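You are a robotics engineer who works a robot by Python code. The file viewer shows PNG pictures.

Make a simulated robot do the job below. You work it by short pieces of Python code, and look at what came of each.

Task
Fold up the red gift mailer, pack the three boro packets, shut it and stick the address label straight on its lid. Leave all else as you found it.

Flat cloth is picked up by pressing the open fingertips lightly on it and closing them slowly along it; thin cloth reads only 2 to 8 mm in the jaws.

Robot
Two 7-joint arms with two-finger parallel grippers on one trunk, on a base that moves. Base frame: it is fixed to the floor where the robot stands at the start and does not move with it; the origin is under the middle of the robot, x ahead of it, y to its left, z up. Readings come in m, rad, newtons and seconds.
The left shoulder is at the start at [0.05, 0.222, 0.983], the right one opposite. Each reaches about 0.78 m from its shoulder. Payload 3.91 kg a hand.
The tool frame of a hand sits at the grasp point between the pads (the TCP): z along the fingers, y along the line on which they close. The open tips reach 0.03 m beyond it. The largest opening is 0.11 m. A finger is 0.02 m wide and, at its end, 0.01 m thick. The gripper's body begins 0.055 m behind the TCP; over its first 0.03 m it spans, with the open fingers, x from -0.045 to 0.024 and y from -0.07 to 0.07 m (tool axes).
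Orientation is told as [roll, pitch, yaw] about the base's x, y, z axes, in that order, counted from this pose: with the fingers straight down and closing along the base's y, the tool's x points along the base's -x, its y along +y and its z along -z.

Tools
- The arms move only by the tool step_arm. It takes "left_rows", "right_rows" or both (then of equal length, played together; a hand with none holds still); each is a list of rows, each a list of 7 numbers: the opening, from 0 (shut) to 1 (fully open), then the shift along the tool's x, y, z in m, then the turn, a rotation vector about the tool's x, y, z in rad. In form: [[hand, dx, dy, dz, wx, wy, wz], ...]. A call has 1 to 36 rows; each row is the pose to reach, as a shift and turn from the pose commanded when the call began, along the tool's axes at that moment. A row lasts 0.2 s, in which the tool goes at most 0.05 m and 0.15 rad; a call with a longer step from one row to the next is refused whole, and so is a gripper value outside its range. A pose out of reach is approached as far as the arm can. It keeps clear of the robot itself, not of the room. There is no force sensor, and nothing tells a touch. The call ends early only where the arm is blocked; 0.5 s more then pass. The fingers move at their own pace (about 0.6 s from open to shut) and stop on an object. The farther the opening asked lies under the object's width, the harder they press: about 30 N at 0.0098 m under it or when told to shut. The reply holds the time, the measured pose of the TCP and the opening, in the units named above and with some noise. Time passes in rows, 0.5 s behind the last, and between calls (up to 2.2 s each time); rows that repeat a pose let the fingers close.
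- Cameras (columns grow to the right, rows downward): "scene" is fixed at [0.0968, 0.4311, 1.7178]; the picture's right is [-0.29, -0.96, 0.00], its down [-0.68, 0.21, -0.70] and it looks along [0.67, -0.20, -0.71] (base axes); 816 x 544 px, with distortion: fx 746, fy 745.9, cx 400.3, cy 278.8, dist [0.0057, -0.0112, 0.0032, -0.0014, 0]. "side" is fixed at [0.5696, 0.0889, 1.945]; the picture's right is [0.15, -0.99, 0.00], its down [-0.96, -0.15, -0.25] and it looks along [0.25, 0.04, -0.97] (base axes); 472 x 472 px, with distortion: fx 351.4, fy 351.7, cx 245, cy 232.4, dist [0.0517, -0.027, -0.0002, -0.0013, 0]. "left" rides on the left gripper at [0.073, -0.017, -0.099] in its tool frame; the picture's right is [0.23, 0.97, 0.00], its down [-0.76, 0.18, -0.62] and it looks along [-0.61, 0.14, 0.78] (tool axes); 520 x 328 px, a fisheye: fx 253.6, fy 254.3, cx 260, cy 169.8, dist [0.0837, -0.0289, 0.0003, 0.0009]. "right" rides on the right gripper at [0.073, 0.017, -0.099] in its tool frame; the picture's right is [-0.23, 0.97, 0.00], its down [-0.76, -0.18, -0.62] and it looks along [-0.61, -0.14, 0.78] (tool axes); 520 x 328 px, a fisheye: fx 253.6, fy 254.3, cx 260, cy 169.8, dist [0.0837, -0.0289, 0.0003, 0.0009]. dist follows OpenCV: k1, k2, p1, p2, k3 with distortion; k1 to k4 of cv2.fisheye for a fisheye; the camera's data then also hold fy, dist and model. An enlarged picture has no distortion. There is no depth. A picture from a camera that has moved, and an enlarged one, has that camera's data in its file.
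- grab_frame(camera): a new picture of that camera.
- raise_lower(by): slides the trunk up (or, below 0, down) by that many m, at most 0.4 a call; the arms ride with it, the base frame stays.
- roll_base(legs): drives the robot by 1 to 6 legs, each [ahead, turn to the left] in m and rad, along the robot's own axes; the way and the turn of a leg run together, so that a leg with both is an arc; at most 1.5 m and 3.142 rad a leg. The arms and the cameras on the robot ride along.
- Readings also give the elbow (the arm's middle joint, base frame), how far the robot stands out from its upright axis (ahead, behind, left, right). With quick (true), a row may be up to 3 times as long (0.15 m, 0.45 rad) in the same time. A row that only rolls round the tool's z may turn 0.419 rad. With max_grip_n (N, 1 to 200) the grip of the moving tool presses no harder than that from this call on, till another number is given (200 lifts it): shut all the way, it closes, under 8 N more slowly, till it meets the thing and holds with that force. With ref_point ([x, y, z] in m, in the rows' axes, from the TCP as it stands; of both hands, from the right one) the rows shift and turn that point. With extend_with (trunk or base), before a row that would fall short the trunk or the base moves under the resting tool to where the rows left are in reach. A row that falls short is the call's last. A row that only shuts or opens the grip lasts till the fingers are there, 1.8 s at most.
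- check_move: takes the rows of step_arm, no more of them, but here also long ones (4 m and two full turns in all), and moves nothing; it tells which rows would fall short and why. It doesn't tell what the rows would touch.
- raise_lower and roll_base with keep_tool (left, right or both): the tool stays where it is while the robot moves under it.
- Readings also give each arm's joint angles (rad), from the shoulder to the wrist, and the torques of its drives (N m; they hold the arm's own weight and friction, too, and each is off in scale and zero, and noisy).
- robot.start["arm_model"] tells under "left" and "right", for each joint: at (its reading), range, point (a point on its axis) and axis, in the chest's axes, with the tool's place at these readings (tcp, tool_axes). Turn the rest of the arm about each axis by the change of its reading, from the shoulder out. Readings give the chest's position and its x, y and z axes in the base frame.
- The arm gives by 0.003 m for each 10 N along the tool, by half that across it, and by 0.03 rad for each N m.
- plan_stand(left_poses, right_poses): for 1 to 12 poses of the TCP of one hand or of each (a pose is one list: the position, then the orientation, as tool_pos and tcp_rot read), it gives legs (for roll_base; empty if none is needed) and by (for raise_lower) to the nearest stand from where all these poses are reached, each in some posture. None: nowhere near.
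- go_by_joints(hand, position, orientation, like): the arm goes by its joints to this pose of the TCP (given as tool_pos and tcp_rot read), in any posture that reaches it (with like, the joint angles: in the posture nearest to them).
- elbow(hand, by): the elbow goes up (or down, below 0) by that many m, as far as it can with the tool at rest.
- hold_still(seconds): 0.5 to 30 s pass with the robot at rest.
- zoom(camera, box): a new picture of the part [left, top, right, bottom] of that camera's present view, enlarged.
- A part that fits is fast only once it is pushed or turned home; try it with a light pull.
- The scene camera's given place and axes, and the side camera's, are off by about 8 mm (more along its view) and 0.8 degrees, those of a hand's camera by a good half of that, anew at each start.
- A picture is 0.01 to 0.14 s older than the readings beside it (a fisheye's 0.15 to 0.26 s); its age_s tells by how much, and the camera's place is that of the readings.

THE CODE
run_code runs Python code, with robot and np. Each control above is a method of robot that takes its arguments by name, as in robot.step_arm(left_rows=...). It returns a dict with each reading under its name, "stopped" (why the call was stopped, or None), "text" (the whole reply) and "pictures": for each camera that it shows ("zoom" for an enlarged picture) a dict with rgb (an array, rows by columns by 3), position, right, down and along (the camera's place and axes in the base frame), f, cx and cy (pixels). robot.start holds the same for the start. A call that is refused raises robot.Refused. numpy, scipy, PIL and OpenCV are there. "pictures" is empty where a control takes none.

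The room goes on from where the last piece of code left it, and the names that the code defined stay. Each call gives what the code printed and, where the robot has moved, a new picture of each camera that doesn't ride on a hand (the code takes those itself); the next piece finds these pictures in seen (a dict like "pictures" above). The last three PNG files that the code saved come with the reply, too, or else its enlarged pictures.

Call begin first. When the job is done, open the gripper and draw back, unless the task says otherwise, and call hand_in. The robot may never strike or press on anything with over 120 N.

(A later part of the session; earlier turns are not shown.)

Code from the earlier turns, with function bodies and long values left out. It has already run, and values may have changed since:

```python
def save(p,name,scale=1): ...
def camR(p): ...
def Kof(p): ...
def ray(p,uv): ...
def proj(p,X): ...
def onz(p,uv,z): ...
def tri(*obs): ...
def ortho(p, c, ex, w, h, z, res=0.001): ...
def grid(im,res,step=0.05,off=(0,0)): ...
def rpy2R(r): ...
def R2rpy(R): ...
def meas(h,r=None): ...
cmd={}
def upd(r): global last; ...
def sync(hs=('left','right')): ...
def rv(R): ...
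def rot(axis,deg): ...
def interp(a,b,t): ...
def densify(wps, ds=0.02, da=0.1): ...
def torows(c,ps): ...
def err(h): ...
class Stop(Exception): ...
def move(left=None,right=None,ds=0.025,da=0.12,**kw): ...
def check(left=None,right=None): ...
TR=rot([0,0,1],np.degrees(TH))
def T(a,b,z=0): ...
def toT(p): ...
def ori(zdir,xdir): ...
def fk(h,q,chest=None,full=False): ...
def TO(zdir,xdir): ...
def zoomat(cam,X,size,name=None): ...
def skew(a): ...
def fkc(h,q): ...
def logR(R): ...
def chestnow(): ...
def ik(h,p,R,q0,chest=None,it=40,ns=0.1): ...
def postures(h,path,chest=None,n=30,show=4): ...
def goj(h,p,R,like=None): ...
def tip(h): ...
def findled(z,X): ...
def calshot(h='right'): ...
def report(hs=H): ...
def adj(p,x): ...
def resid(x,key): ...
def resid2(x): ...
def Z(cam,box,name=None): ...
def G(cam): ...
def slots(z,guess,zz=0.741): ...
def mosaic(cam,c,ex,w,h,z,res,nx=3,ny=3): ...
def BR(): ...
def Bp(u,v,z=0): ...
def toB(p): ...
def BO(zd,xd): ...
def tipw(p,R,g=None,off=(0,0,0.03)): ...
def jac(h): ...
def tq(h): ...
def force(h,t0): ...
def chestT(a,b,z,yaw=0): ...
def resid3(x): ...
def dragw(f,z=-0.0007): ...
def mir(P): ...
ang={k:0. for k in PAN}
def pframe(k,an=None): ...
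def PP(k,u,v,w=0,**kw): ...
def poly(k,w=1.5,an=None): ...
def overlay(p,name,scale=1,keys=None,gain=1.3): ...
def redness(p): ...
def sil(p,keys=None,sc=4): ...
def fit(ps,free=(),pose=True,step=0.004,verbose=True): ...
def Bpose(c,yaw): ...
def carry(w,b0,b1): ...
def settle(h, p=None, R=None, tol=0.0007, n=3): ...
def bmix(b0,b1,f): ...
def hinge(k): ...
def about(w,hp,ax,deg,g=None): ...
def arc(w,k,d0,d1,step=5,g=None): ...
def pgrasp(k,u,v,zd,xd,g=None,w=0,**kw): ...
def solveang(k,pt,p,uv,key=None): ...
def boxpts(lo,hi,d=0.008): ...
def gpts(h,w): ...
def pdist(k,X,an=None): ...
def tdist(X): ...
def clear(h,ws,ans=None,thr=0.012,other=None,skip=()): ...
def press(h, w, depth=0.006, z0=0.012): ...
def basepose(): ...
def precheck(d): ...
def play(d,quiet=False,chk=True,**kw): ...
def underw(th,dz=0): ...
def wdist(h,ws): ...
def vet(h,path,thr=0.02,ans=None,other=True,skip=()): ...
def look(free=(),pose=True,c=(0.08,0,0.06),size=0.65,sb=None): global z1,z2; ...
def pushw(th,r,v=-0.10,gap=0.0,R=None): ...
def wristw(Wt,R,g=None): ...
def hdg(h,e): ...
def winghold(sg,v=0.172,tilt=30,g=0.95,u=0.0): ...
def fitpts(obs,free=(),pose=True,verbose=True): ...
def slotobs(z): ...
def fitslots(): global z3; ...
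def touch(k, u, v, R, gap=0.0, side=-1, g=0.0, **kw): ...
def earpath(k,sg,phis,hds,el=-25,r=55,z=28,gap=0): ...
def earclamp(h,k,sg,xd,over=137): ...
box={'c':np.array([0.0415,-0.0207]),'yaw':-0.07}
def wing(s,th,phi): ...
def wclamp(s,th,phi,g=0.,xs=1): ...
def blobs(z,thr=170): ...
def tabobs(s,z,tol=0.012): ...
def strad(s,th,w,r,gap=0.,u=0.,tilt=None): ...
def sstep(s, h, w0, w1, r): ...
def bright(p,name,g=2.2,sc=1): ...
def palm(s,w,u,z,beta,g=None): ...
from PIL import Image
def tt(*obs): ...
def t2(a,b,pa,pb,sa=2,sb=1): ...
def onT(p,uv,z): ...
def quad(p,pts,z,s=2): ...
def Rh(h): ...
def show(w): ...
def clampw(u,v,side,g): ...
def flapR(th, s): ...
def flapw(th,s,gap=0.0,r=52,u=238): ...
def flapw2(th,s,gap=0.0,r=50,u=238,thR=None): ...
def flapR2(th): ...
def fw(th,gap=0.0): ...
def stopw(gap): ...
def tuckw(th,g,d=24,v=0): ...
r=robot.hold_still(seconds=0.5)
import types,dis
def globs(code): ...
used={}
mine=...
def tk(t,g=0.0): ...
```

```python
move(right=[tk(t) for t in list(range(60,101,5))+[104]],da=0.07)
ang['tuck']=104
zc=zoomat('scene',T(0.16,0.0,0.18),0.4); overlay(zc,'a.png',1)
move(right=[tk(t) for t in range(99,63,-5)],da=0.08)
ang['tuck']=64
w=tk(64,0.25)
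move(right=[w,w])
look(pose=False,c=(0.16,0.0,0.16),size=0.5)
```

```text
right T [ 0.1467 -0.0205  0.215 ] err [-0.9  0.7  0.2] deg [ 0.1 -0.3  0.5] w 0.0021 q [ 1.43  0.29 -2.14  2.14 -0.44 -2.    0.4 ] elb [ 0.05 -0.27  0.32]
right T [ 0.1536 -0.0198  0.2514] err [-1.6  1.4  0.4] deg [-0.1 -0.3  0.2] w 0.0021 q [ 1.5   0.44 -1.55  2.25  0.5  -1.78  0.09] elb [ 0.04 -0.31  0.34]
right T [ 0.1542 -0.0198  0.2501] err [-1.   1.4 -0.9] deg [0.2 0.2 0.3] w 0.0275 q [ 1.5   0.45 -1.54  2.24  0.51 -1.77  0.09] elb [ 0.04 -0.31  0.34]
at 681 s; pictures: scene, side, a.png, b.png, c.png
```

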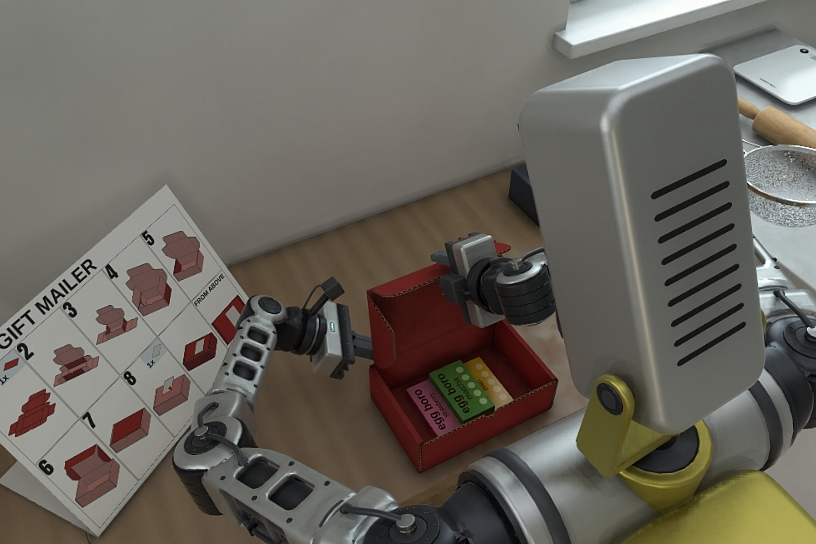

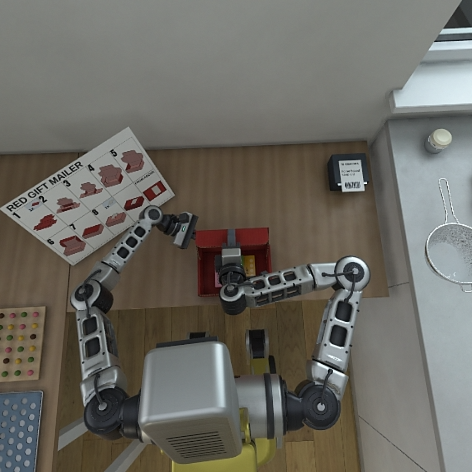

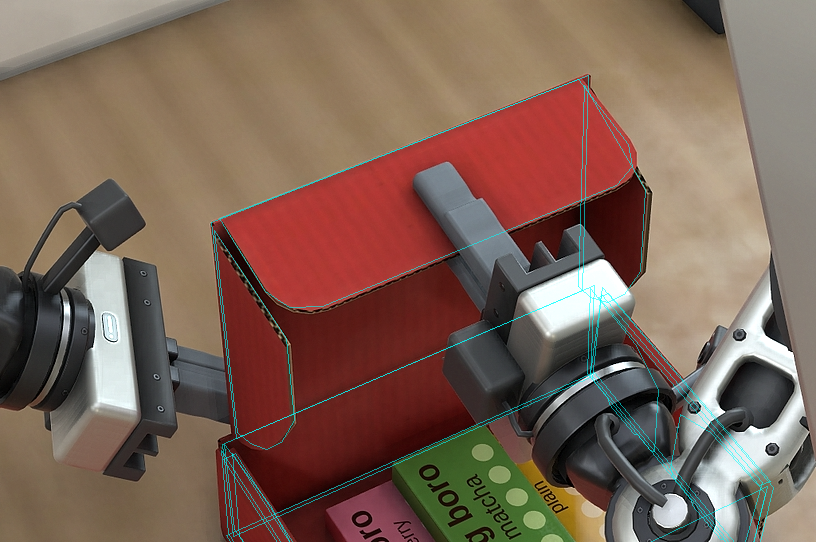

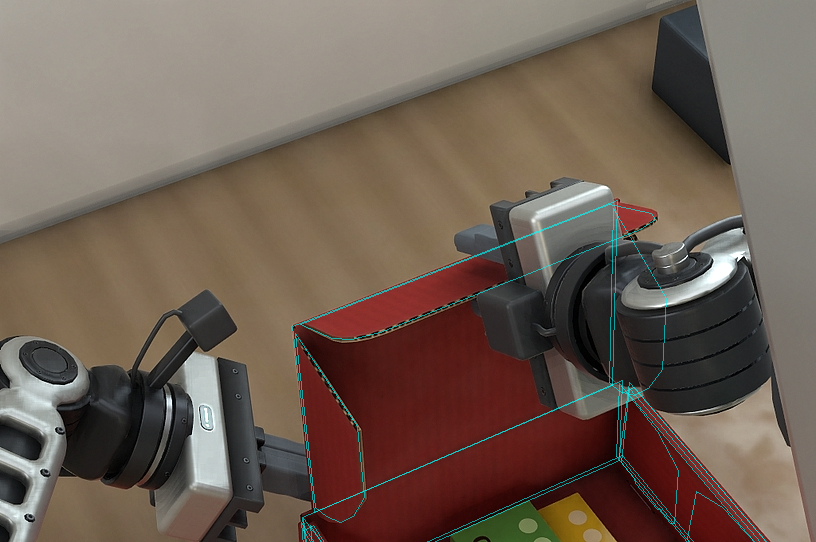

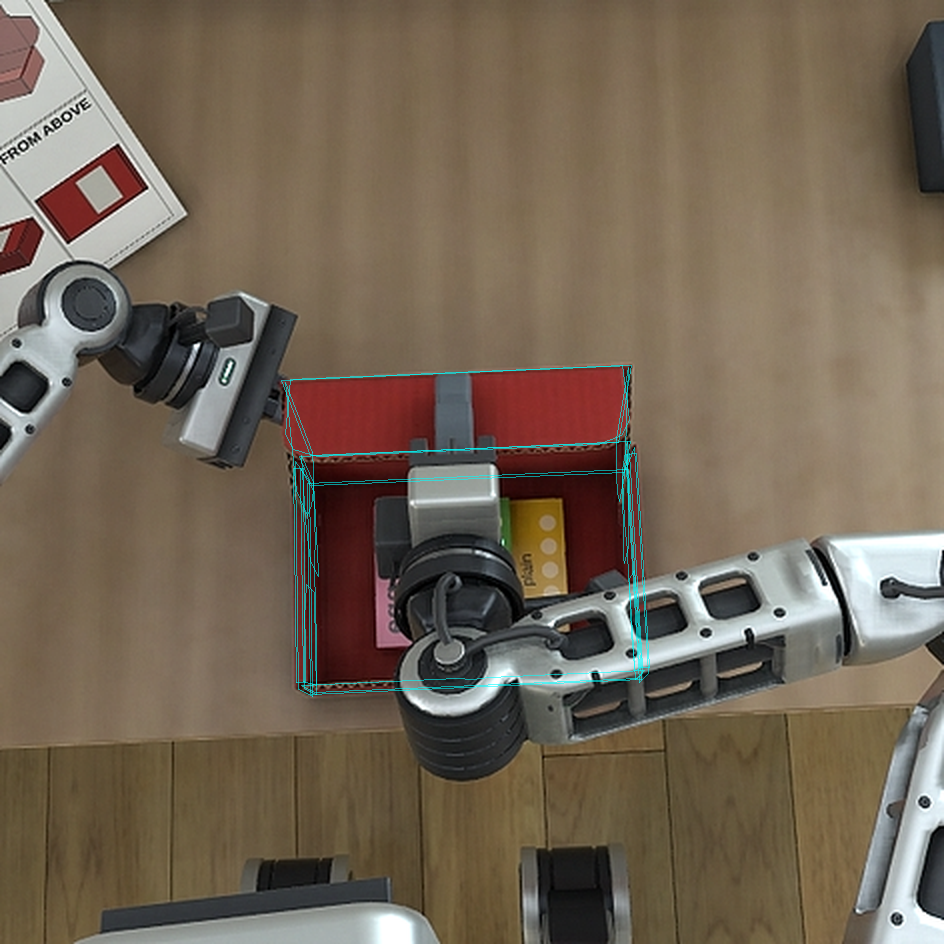

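```python
from scipy.optimize import brentq
WJ=0.042; VV=55
def withang(**kw):
    class C:
        def __enter__(s): s.o=dict(ang); ang.update(kw)
        def __exit__(s,*a): ang.clear(); ang.update(s.o)
    return C()
def Rphi(phi): return BO((np.cos(np.radians(phi)),0,np.sin(np.radians(phi))),(0,-1,0))
def cornerw(t1,t2,d2=36,phi=None,w=WJ,phimin=-100):
    with withang(lid=t1,tuck=t2):
        P=PP('tuck',298+d2,VV,-1.4); A=PP('lid',280,VV,-1.4); n=(PP('lid',280,VV,-11.4)-A)/0.01; C=PP('lid',298,VV,-1.4); dl=(A-C)/0.018
    def gap(ph): return (P-w*Rphi(ph)[:,1]-A)@n
    if phi is None:
        lo=-(96-t1)-75; hi=-(96-t1)+0
        try: phi=brentq(gap,lo,hi)
        except Exception: phi=phimin
        phi=max(phi,phimin)
    R=Rphi(phi)
    info=(round(phi,1),round(gap(phi)*1000,1),round((P-w*R[:,1]-C)@dl*1000,1))
    return (P-0.03*R[:,2]-w/2*R[:,1],R,w/0.11),info
def tucktip(t1,t2):
    with withang(lid=t1,tuck=t2): return toB(PP('tuck',364.5,0,-1.4))*1000
SEQ=[(0,70),(1,78),(4,84),(10,87),(20,88),(30,88),(40,90),(50,94),(58,99),(64,102),(69,102),(74,101),(77,99)]
for t1,t2 in SEQ:
    w_,i_=cornerw(t1,t2); print(t1,t2,i_,toT(w_[0]),'tuck tip',tucktip(t1,t2).round(1))
```

```text
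0 70 (-100, np.float64(7.1), np.float64(-10.3)) [0.1937 0.0338 0.2646] tuck tip [ 38.3   0.  251.9]
1 78 (-100, np.float64(5.5), np.float64(-4.8)) [0.1889 0.0338 0.2597] tuck tip [ 31.8  -0.  242.4]
4 84 (-100, np.float64(4.5), np.float64(1.1)) [0.1798 0.0338 0.2546] tuck tip [ 21.6  -0.  232.7]
10 87 (-100, np.float64(3.4), np.float64(7.2)) [0.1637 0.0338 0.2486] tuck tip [  5.3   0.  221.9]
20 88 (-100, np.float64(0.9), np.float64(14.8)) [0.1387 0.0338 0.2374] tuck tip [-19.   -0.  204.9]
30 88 (-92.8, np.float64(0.0), np.float64(16.6)) [0.1125 0.0338 0.2257] tuck tip [-40.2   0.  185.1]
40 90 (-82.6, np.float64(-0.0), np.float64(17.7)) [0.0877 0.0338 0.2097] tuck tip [-56.3  -0.  160. ]
50 94 (-72.5, np.float64(-0.0), np.float64(20.2)) [0.0674 0.0338 0.1889] tuck tip [-65.9  -0.  131.1]
58 99 (-65.2, np.float64(0.0), np.float64(23.8)) [0.0556 0.0338 0.1696] tuck tip [-67.5  -0.  106.7]
64 102 (-60.0, np.float64(0.0), np.float64(26.2)) [0.0486 0.0338 0.1547] tuck tip [-66.8   0.   89.4]
69 102 (-55.0, np.float64(0.0), np.float64(26.2)) [0.042  0.0338 0.1424] tuck tip [-67.6  -0.   76.3]
74 101 (-49.7, np.float64(0.0), np.float64(25.4)) [0.0358 0.0338 0.1298] tuck tip [-68.4  -0.   63.3]
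77 99 (-46.2, np.float64(0.0), np.float64(23.8)) [0.0316 0.0338 0.1221] tuck tip [-69.9  -0.   55.8]
at 681 s; pictures: none, as the robot has not moved
```

```python
WJ=0.046
def cw(t1,t2,**k): return cornerw(t1,t2,w=WJ,**k)[0]
for t1,t2 in SEQ[::2]: print(t1,t2,cornerw(t1,t2,w=WJ)[1])
w0=tk(64,0.25); g=WJ/0.11
back=(w0[0]-0.058*w0[1][:,2],w0[1],0.25)
s=cw(0,66)
app=[back,(back[0]+np.array([0,0,0.045]),w0[1],0.3),(s[0]+np.array([0,0,0.04]),s[1],g),(s[0]+np.array([0,0,0.015]),s[1],g)]
print(vet('right',app,0.02))
seq=[cw(*x) for x in SEQ]
print(clear('right',seq,[{'lid':a,'tuck':b} for a,b in SEQ],0.02,other=stopw(0)))
print(vet('right',app+seq,-1))
```

```text
0 70 (-100, np.float64(11.1), np.float64(-10.0))
4 84 (-100, np.float64(8.4), np.float64(1.6))
20 88 (-100, np.float64(4.5), np.float64(16.4))
40 90 (-91.1, np.float64(0.0), np.float64(25.4))
58 99 (-73.6, np.float64(-0.0), np.float64(31.3))
69 102 (-63.2, np.float64(-0.0), np.float64(33.6))
77 99 (-54.6, np.float64(0.0), np.float64(31.3))
wrist dist 0.255..0.539 14 | right fing+/tuck 7mm@13; fing-/tuck 13mm@1
  reach ok
True
right fing+/tuck -1mm@1; fing-/lid -0mm@12; fing+/front 6mm@12; fing-/tuck 9mm@2
None
wrist dist 0.255..0.539 31 | right clear
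  reach ok
True
at 681 s; pictures: scene, side
```

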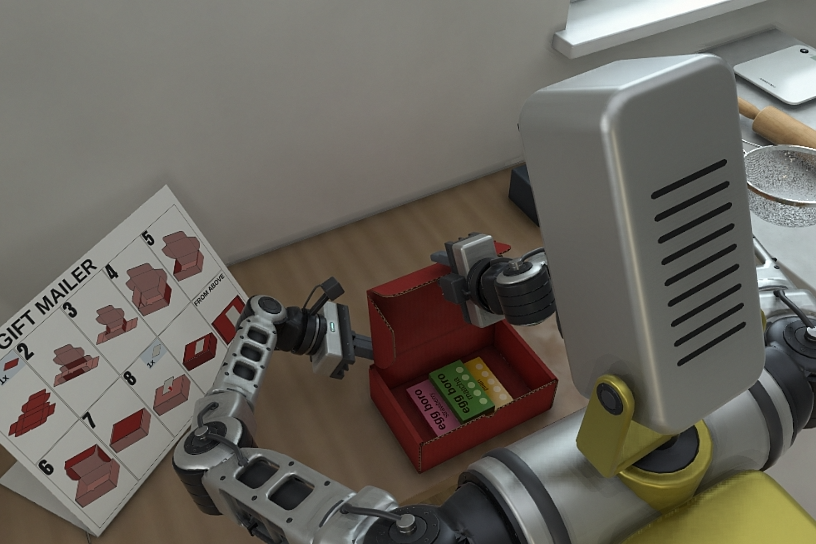

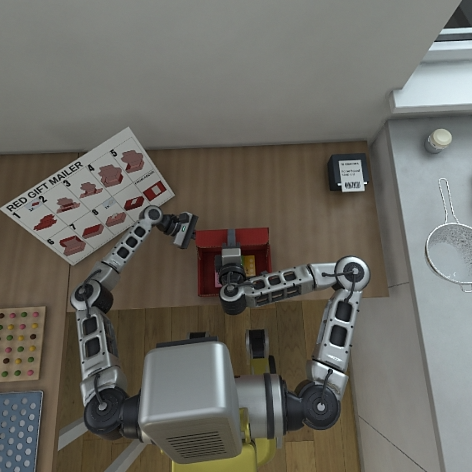

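```python
back=(w0[0]-0.052*w0[1][:,2],w0[1],0.25)
app=[back,(back[0]+np.array([0,0,0.045]),Rphi(-50),0.3),(s[0]+np.array([0,0,0.04]),s[1],g),(s[0]+np.array([0,0,0.015]),s[1],g)]
print(vet('right',app,0.02))
move(right=app)
settle('right',app[-1][0])
def seqw(a,b,step=2.5):
    xs=[x[0] for x in SEQ]; ys=[x[1] for x in SEQ]
    return [cw(t,float(np.interp(t,xs,ys))) for t in np.arange(a,b+0.01,step)]
move(right=[cw(0,66),cw(0,70),cw(1,78),cw(3,83)]+seqw(5,30),ds=0.008)
ang['lid']=30; ang['tuck']=88
look(pose=False,c=(0.11,0.0,0.14),size=0.45)
gr=G('right'); save(gr,'h.png',2)
```

```text
wrist dist 0.258..0.539 13 | right fing+/tuck 7mm@12; fing-/tuck 13mm@1
  reach ok
True
right T [0.1964 0.0358 0.2805] err [-0.5  2.  -1. ] deg [0.2 0.  0.2] w 0.0461 q [ 1.74  0.05 -1.48  1.01  1.82 -1.83 -0.56] elb [ 0.05 -0.19  0.41]
right T [0.116  0.033  0.2244] err [-1.9 -0.8  2.1] deg [0.5 0.1 0.2] w 0.0466 q [ 1.65  0.21 -1.51  1.51  1.82 -1.69 -0.25] elb [ 0.05 -0.24  0.39]
at 689 s; pictures: scene, side, b.png, c.png, h.png
```

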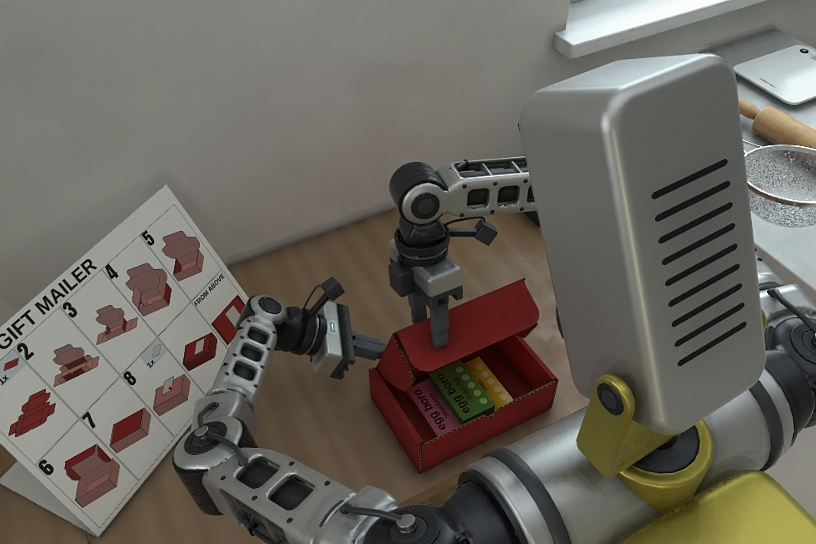

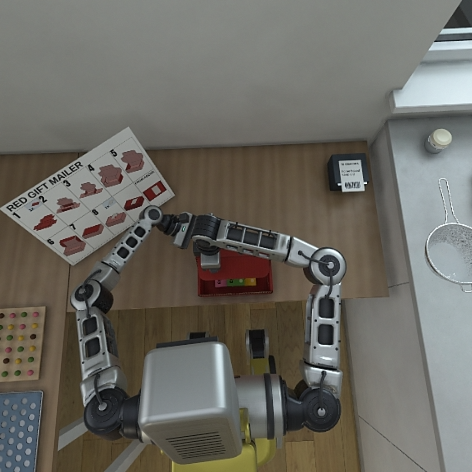

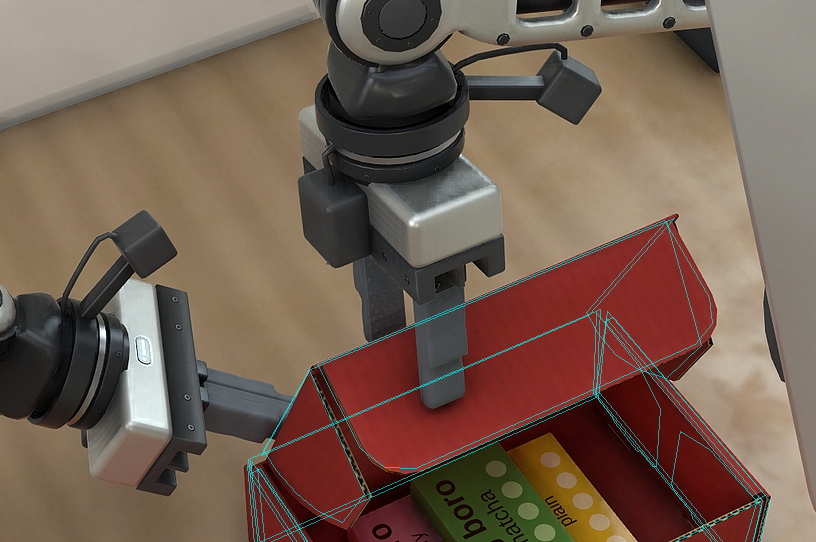

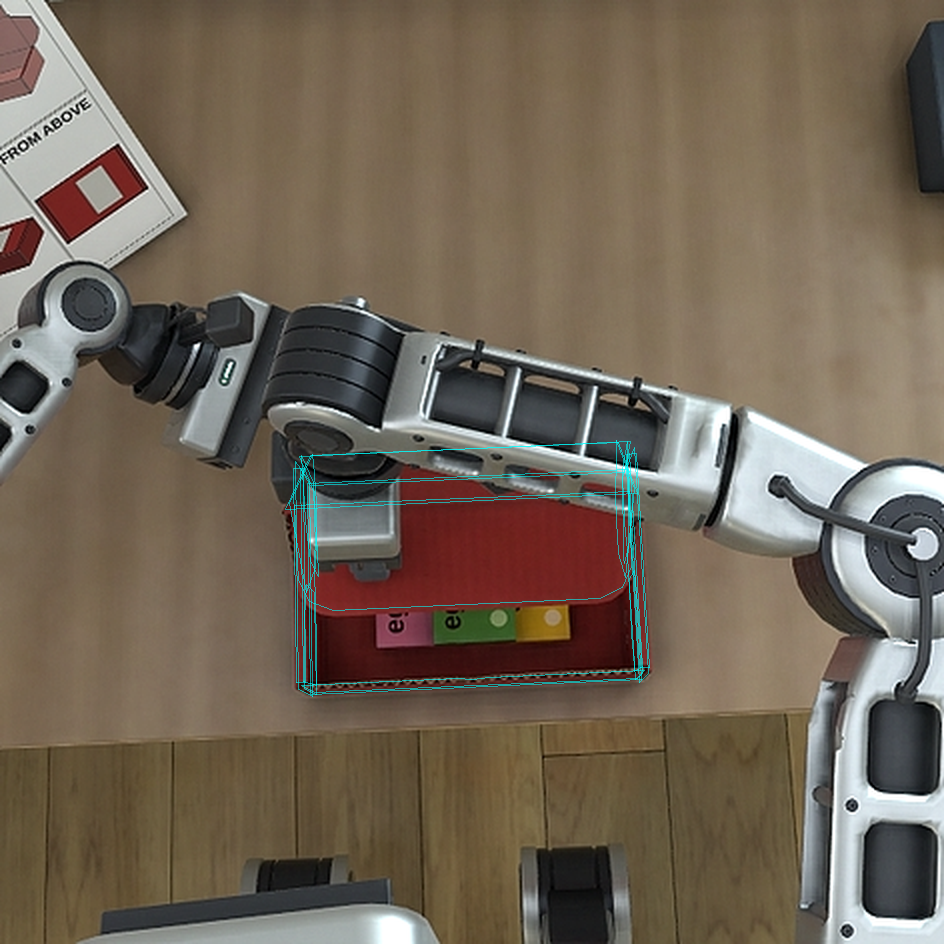

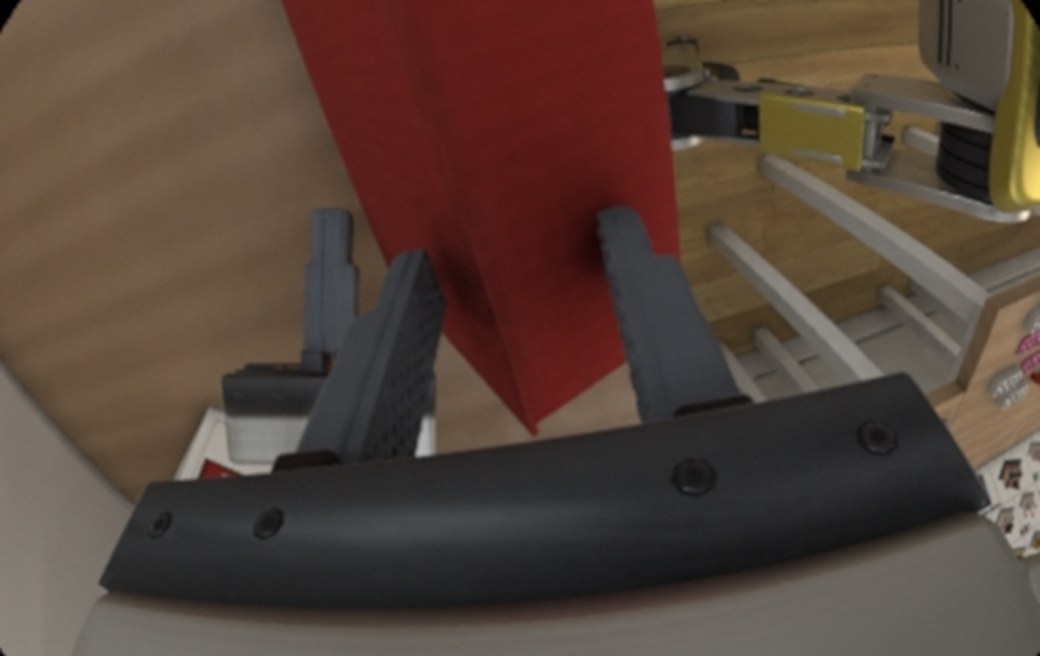

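```python
move(right=seqw(32,62,2),ds=0.008)
ang['lid']=62; ang['tuck']=101
look(pose=False,c=(0.08,-0.02,0.10),size=0.34)
gr=G('right'); save(gr,'h.png',2)
```

```text
right T [0.0566 0.0349 0.1606] err [-1.2  1.1  1.2] deg [0.5 0.  0.3] w 0.0469 q [ 1.68  0.23 -1.74  2.11  1.25 -1.5   0.33] elb [ 0.05 -0.24  0.39]
at 693 s; pictures: scene, side, b.png, c.png, h.png
```

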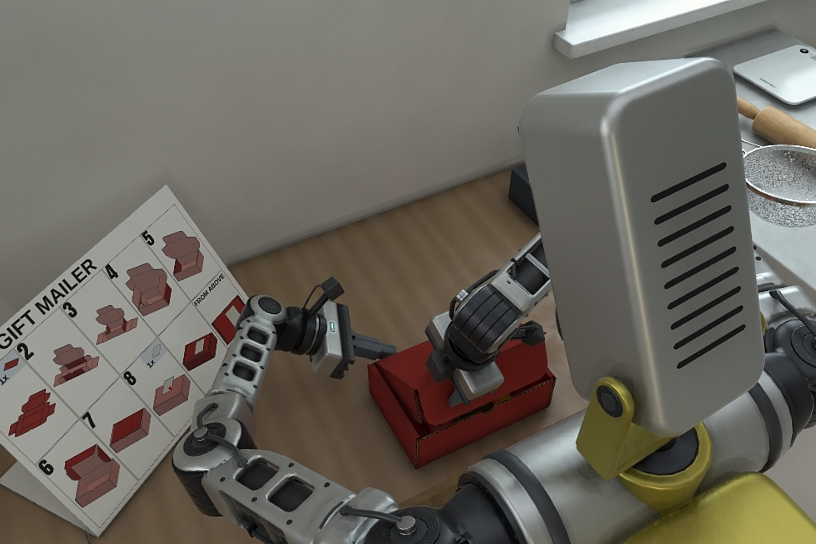

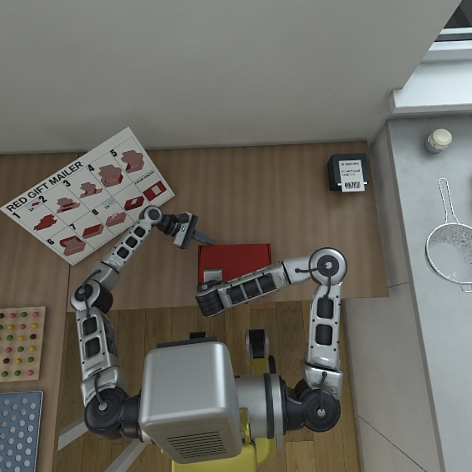

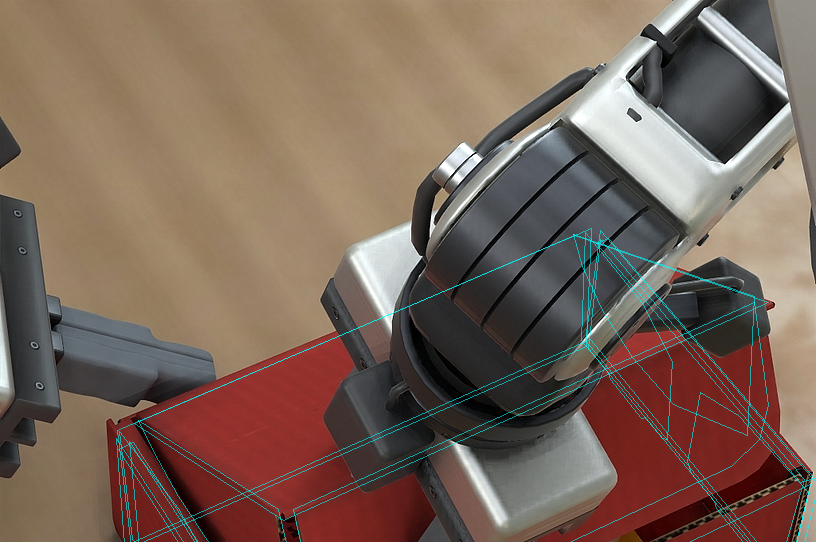

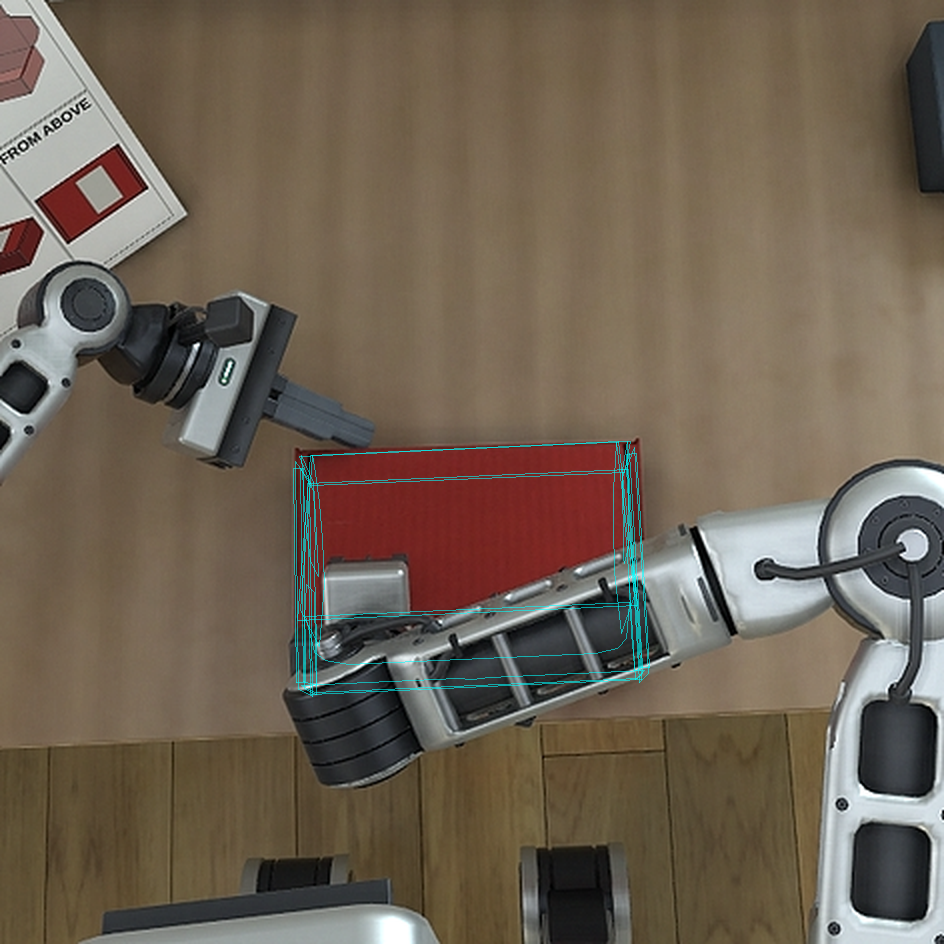

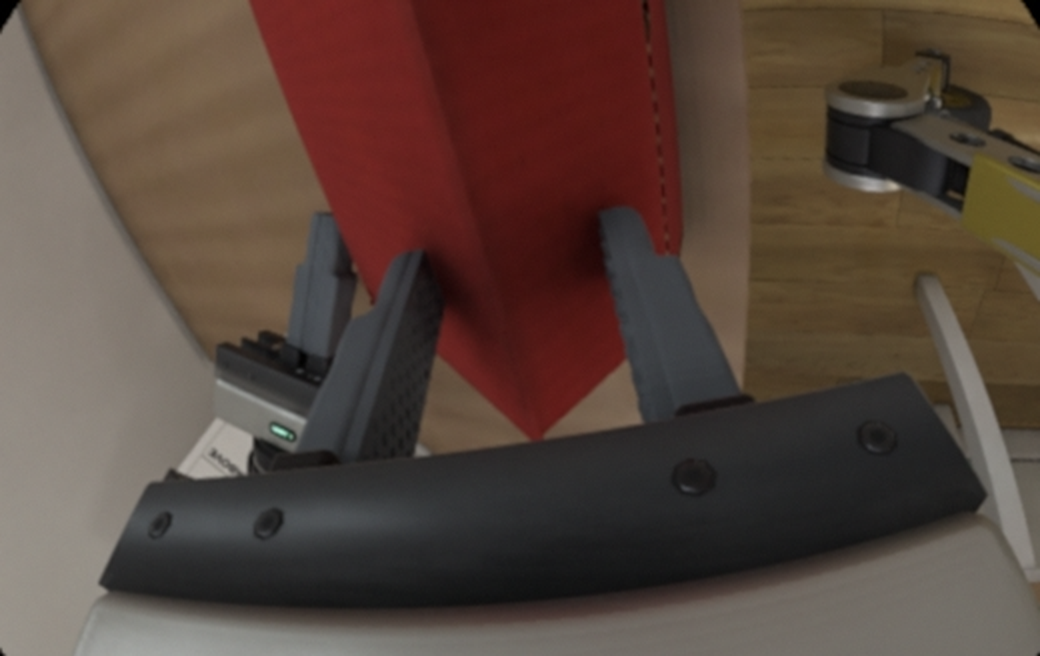

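```python
zc=zoomat('scene',T(0.06,0.0,0.08),0.30); bright(zc,'a.png',1.6,2)
zd=zoomat('scene',T(0.04,0.07,0.09),0.14); bright(zd,'b.png',1.8,2)
ze=zoomat('side',T(0.17,-0.02,0.075),0.27); bright(ze,'c.png',1.6,2)
```

```text
at 693 s; pictures: a.png, b.png, c.png
```

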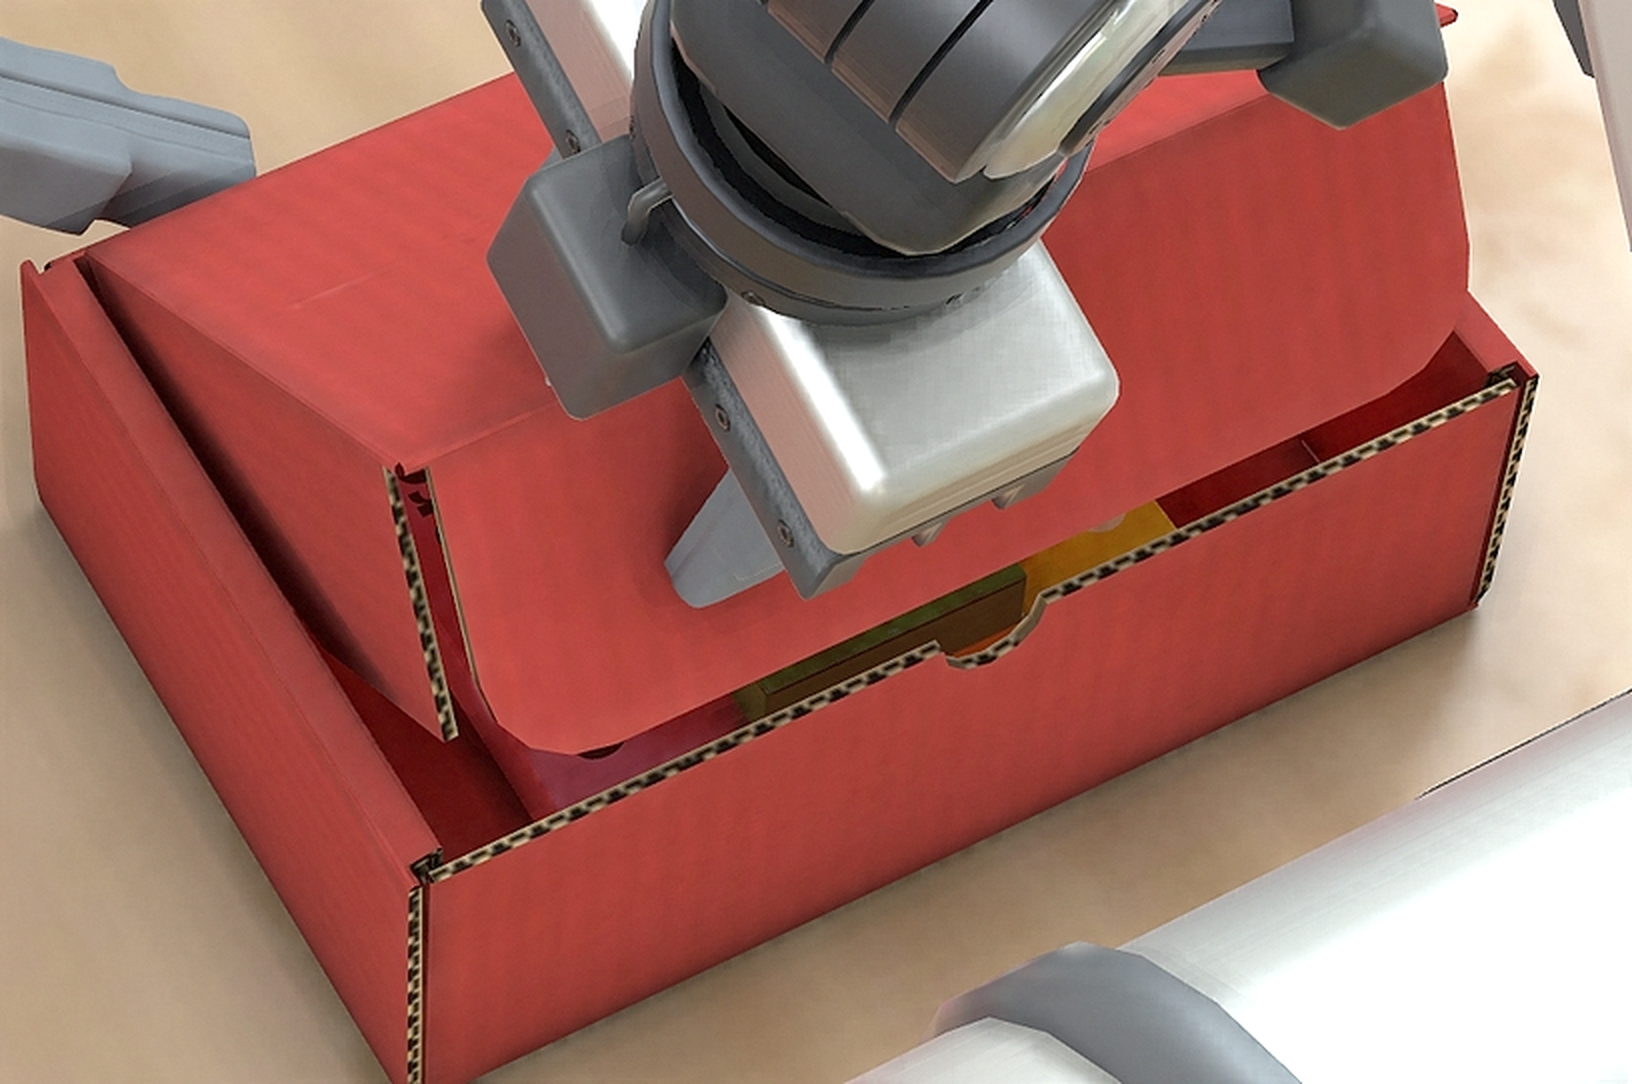

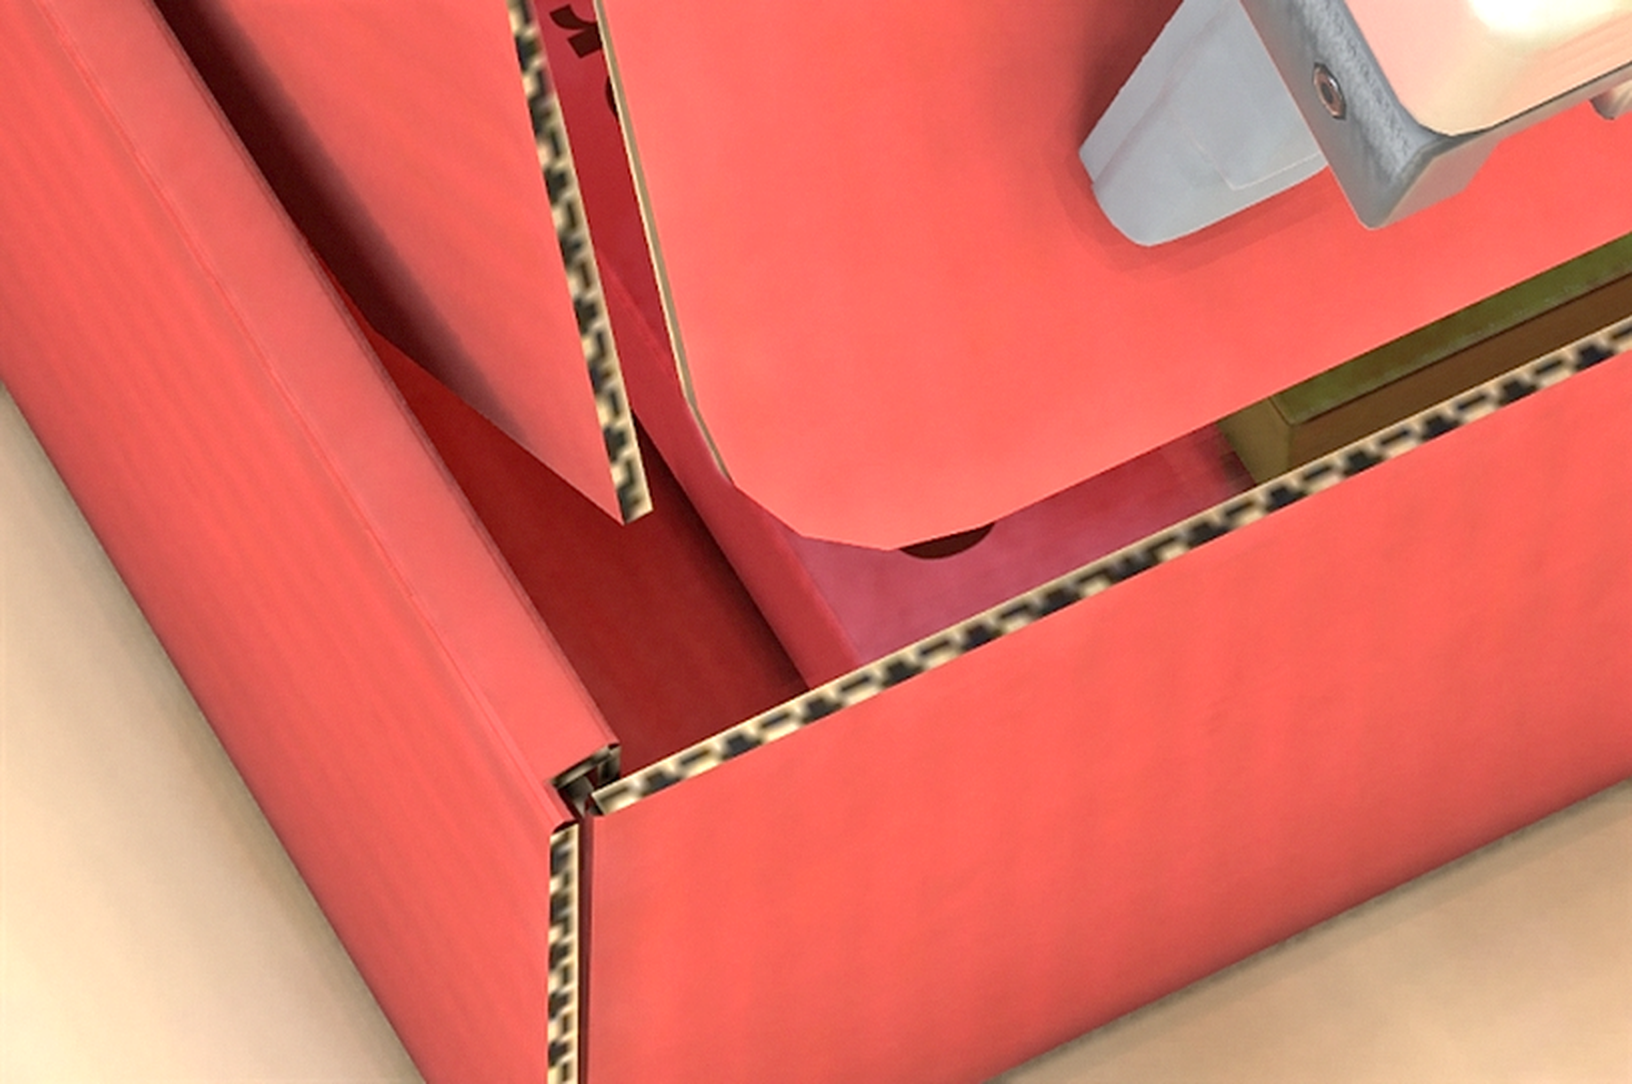

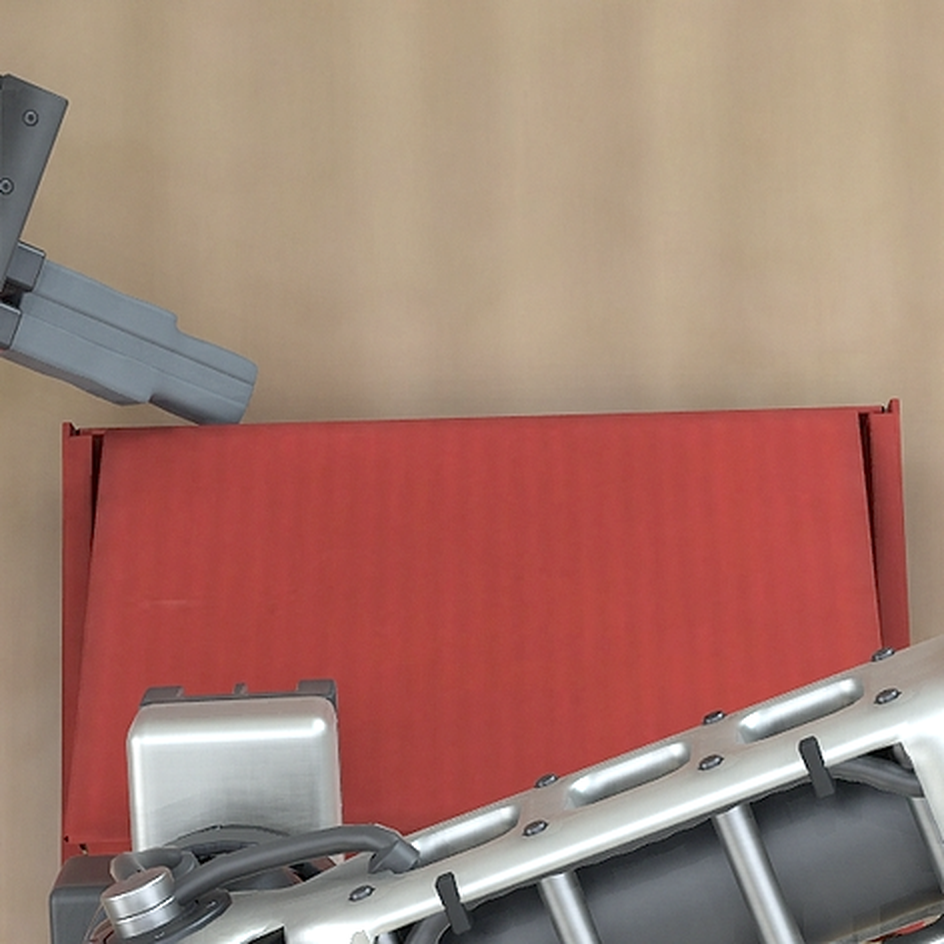

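```python
def h2(u,v): return (u/2,v/2)
obs=[('front',(-149.3,115.2,0),zc,h2(431,876)),('front',(-149.3,-115.2,0),zc,h2(1513,384)),('front',(-149.3,115.2,0),zd,h2(596,803)),
('front',(-76.5,-115.2,-1.4),zc,h2(1477,604)),
('lid',(298,107.2,0),zc,h2(404,468)),('lid',(298,-107.2,0),zc,h2(1454,15)),('lid',(149.3,107.2,0),zc,h2(86,257)),
('tuck',(298,102,-1.4),zc,h2(430,470)),('tuck',(364.5,81.5,-1.4),zd,h2(891,550)),('tuck',(344,102,-1.4),zd,h2(698,405)),('tuck',(364.5,-81.5,-1.4),zc,h2(1398,390)),
('lid',(149.3,107.2,0),ze,h2(104,434)),('lid',(149.3,-107.2,0),ze,h2(858,413)),('lid',(298,107.2,0),ze,h2(66,843))]
ang['back']=89; ang['lid']=58
fitpts(obs,free=('back','lid','tuck'),pose=True)
print(box,ang)
print('tuck tip',toB(PP('tuck',364.5,0,-1.4))*1000,'front inner top',toB(PP('front',-149.3,0,1.4))*1000)
overlay(zc,'a.png',2)
m=meas('right'); print('lower pad edge',toB(m[0]+0.03*m[1][:,2]+0.0235*m[1][:,1])*1000,'upper',toB(m[0]+0.03*m[1][:,2]-0.0235*m[1][:,1])*1000, 'crease',toB(PP('lid',298,55,0))*1000)
```

```text
box [ 0.1106 -0.0221] -0.96 {'back': 92.4, 'lid': 54.5, 'tuck': 100.0} res mm [-0.6  0.4  0.5 -0.3 -0.6  0.3 -2.1  1.7 -0.7  1.1  0.3  0.9  0.5  0.1  0.2 -0.6  5.3 -2.3 -0.2  1.1 -2.7 -0.2  0.9 -0.1 -0.7  0.2  0.7 -1.1]
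{'c': array([ 0.1106, -0.0221]), 'yaw': -0.9630659986205168} {'base': 0.0, 'front': 89.5, 'back': 92.43727883740611, 'lid': 54.47978618924187, 'tuck': 99.98070897003139, 'ebL': 93, 'efL': 90, 'outL': 89.3, 'spL': 84, 'inL': 96, 'flL': 94, 'ebR': 93, 'efR': 90, 'outR': 89.5, 'spR': 84, 'inR': 96, 'flR': 95}
tuck tip [-78.5693   0.      94.7846] front inner top [-75.7353  -0.      74.3094]
lower pad edge [-66.8044  56.1854 124.3619] upper [-22.6618  57.0283 140.4776] crease [-51.1888  55.     155.4024]
at 693 s; pictures: a.png
```

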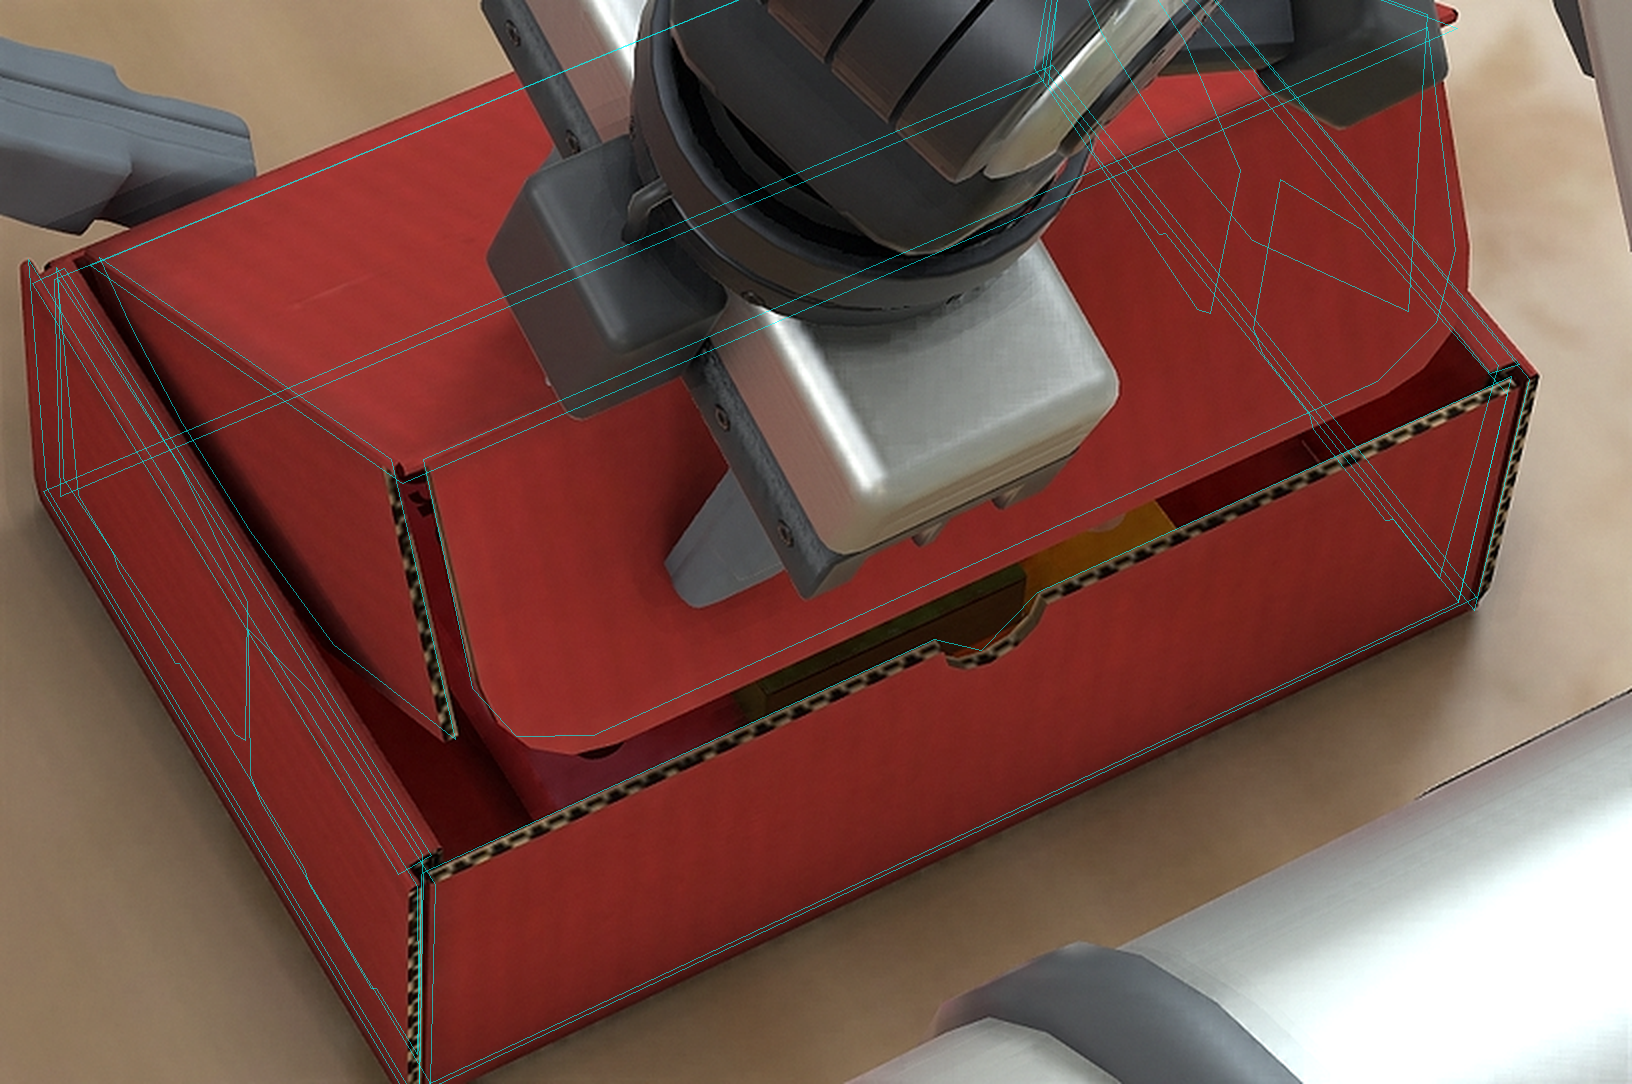

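```python
w_,i_=cornerw(54.5,100,w=WJ); print(i_, (cmd['right'][0]-w_[0])@TR*1000, np.degrees(rv(cmd['right'][1]@w_[1].T))@TR)
OFF=cmd['right'][0]-w_[0]
for t1,t2 in [(54.5,100),(56,104),(58,107.5),(60,107.5),(62,107),(66,105),(69,102)]:
    print(t1,t2,tucktip(t1,t2).round(1),cornerw(t1,t2,w=WJ)[1],toT(cornerw(t1,t2,w=WJ)[0][0]))
def cwo(t1,t2):
    w_=cw(t1,t2); return (w_[0]+OFF,w_[1],w_[2])
```

```text
(-69.3, np.float64(0.0), np.float64(32.1)) [1.8681 0.0124 0.4081] [0.0053 0.6274 0.9551]
54.5 100 [-78.6   0.   94.7] (-69.3, np.float64(0.0), np.float64(32.1)) [0.0559 0.0338 0.159 ]
56 104 [-74.7   0.   89.1] (-68.7, np.float64(0.0), np.float64(35.1)) [0.0566 0.0338 0.1545]
58 107.5 [-71.2  -0.   82.9] (-67.8, np.float64(0.0), np.float64(37.9)) [0.0567 0.0338 0.1492]
60 107.5 [-71.4   0.   77.8] (-65.8, np.float64(0.0), np.float64(37.9)) [0.0541 0.0338 0.1446]
62 107 [-72.   -0.   72.8] (-63.6, np.float64(0.0), np.float64(37.5)) [0.0513 0.0339 0.1401]
66 105 [-73.9  -0.   63. ] (-59.0, np.float64(0.0), np.float64(35.9)) [0.0454 0.034  0.1308]
69 102 [-76.6   0.   55.7] (-55.2, np.float64(0.0), np.float64(33.6)) [0.0403 0.0341 0.1237]
at 693 s; pictures: none, as the robot has not moved
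```

```python
move(right=[cwo(55.5,103),cwo(56.5,106),cwo(58,108.5)],ds=0.003)
ang['lid']=58; ang['tuck']=108.5
zc=zoomat('scene',T(0.06,0.0,0.08),0.30); overlay(zc,'a.png',2,keys=['front','lid','tuck'])
zr=robot.zoom(camera='right',box=[260,0,420,160])['pictures']['zoom']; Image.fromarray(np.clip(zr['rgb']*1.8,0,255).astype('uint8')).resize((656,656)).save('b.png')
ze=zoomat('side',T(0.17,-0.02,0.075),0.27); overlay(ze,'c.png',2,keys=['front','lid','tuck','outL','outR'])
```

```text
right T [0.0576 0.0345 0.1505] err [-1.7  0.7  1.1] deg [0.1 0.4 0.1] w 0.047 q [ 1.66  0.21 -1.76  2.1   1.21 -1.51  0.38] elb [ 0.06 -0.24  0.38]
at 694 s; pictures: scene, side, a.png, b.png, c.png
```

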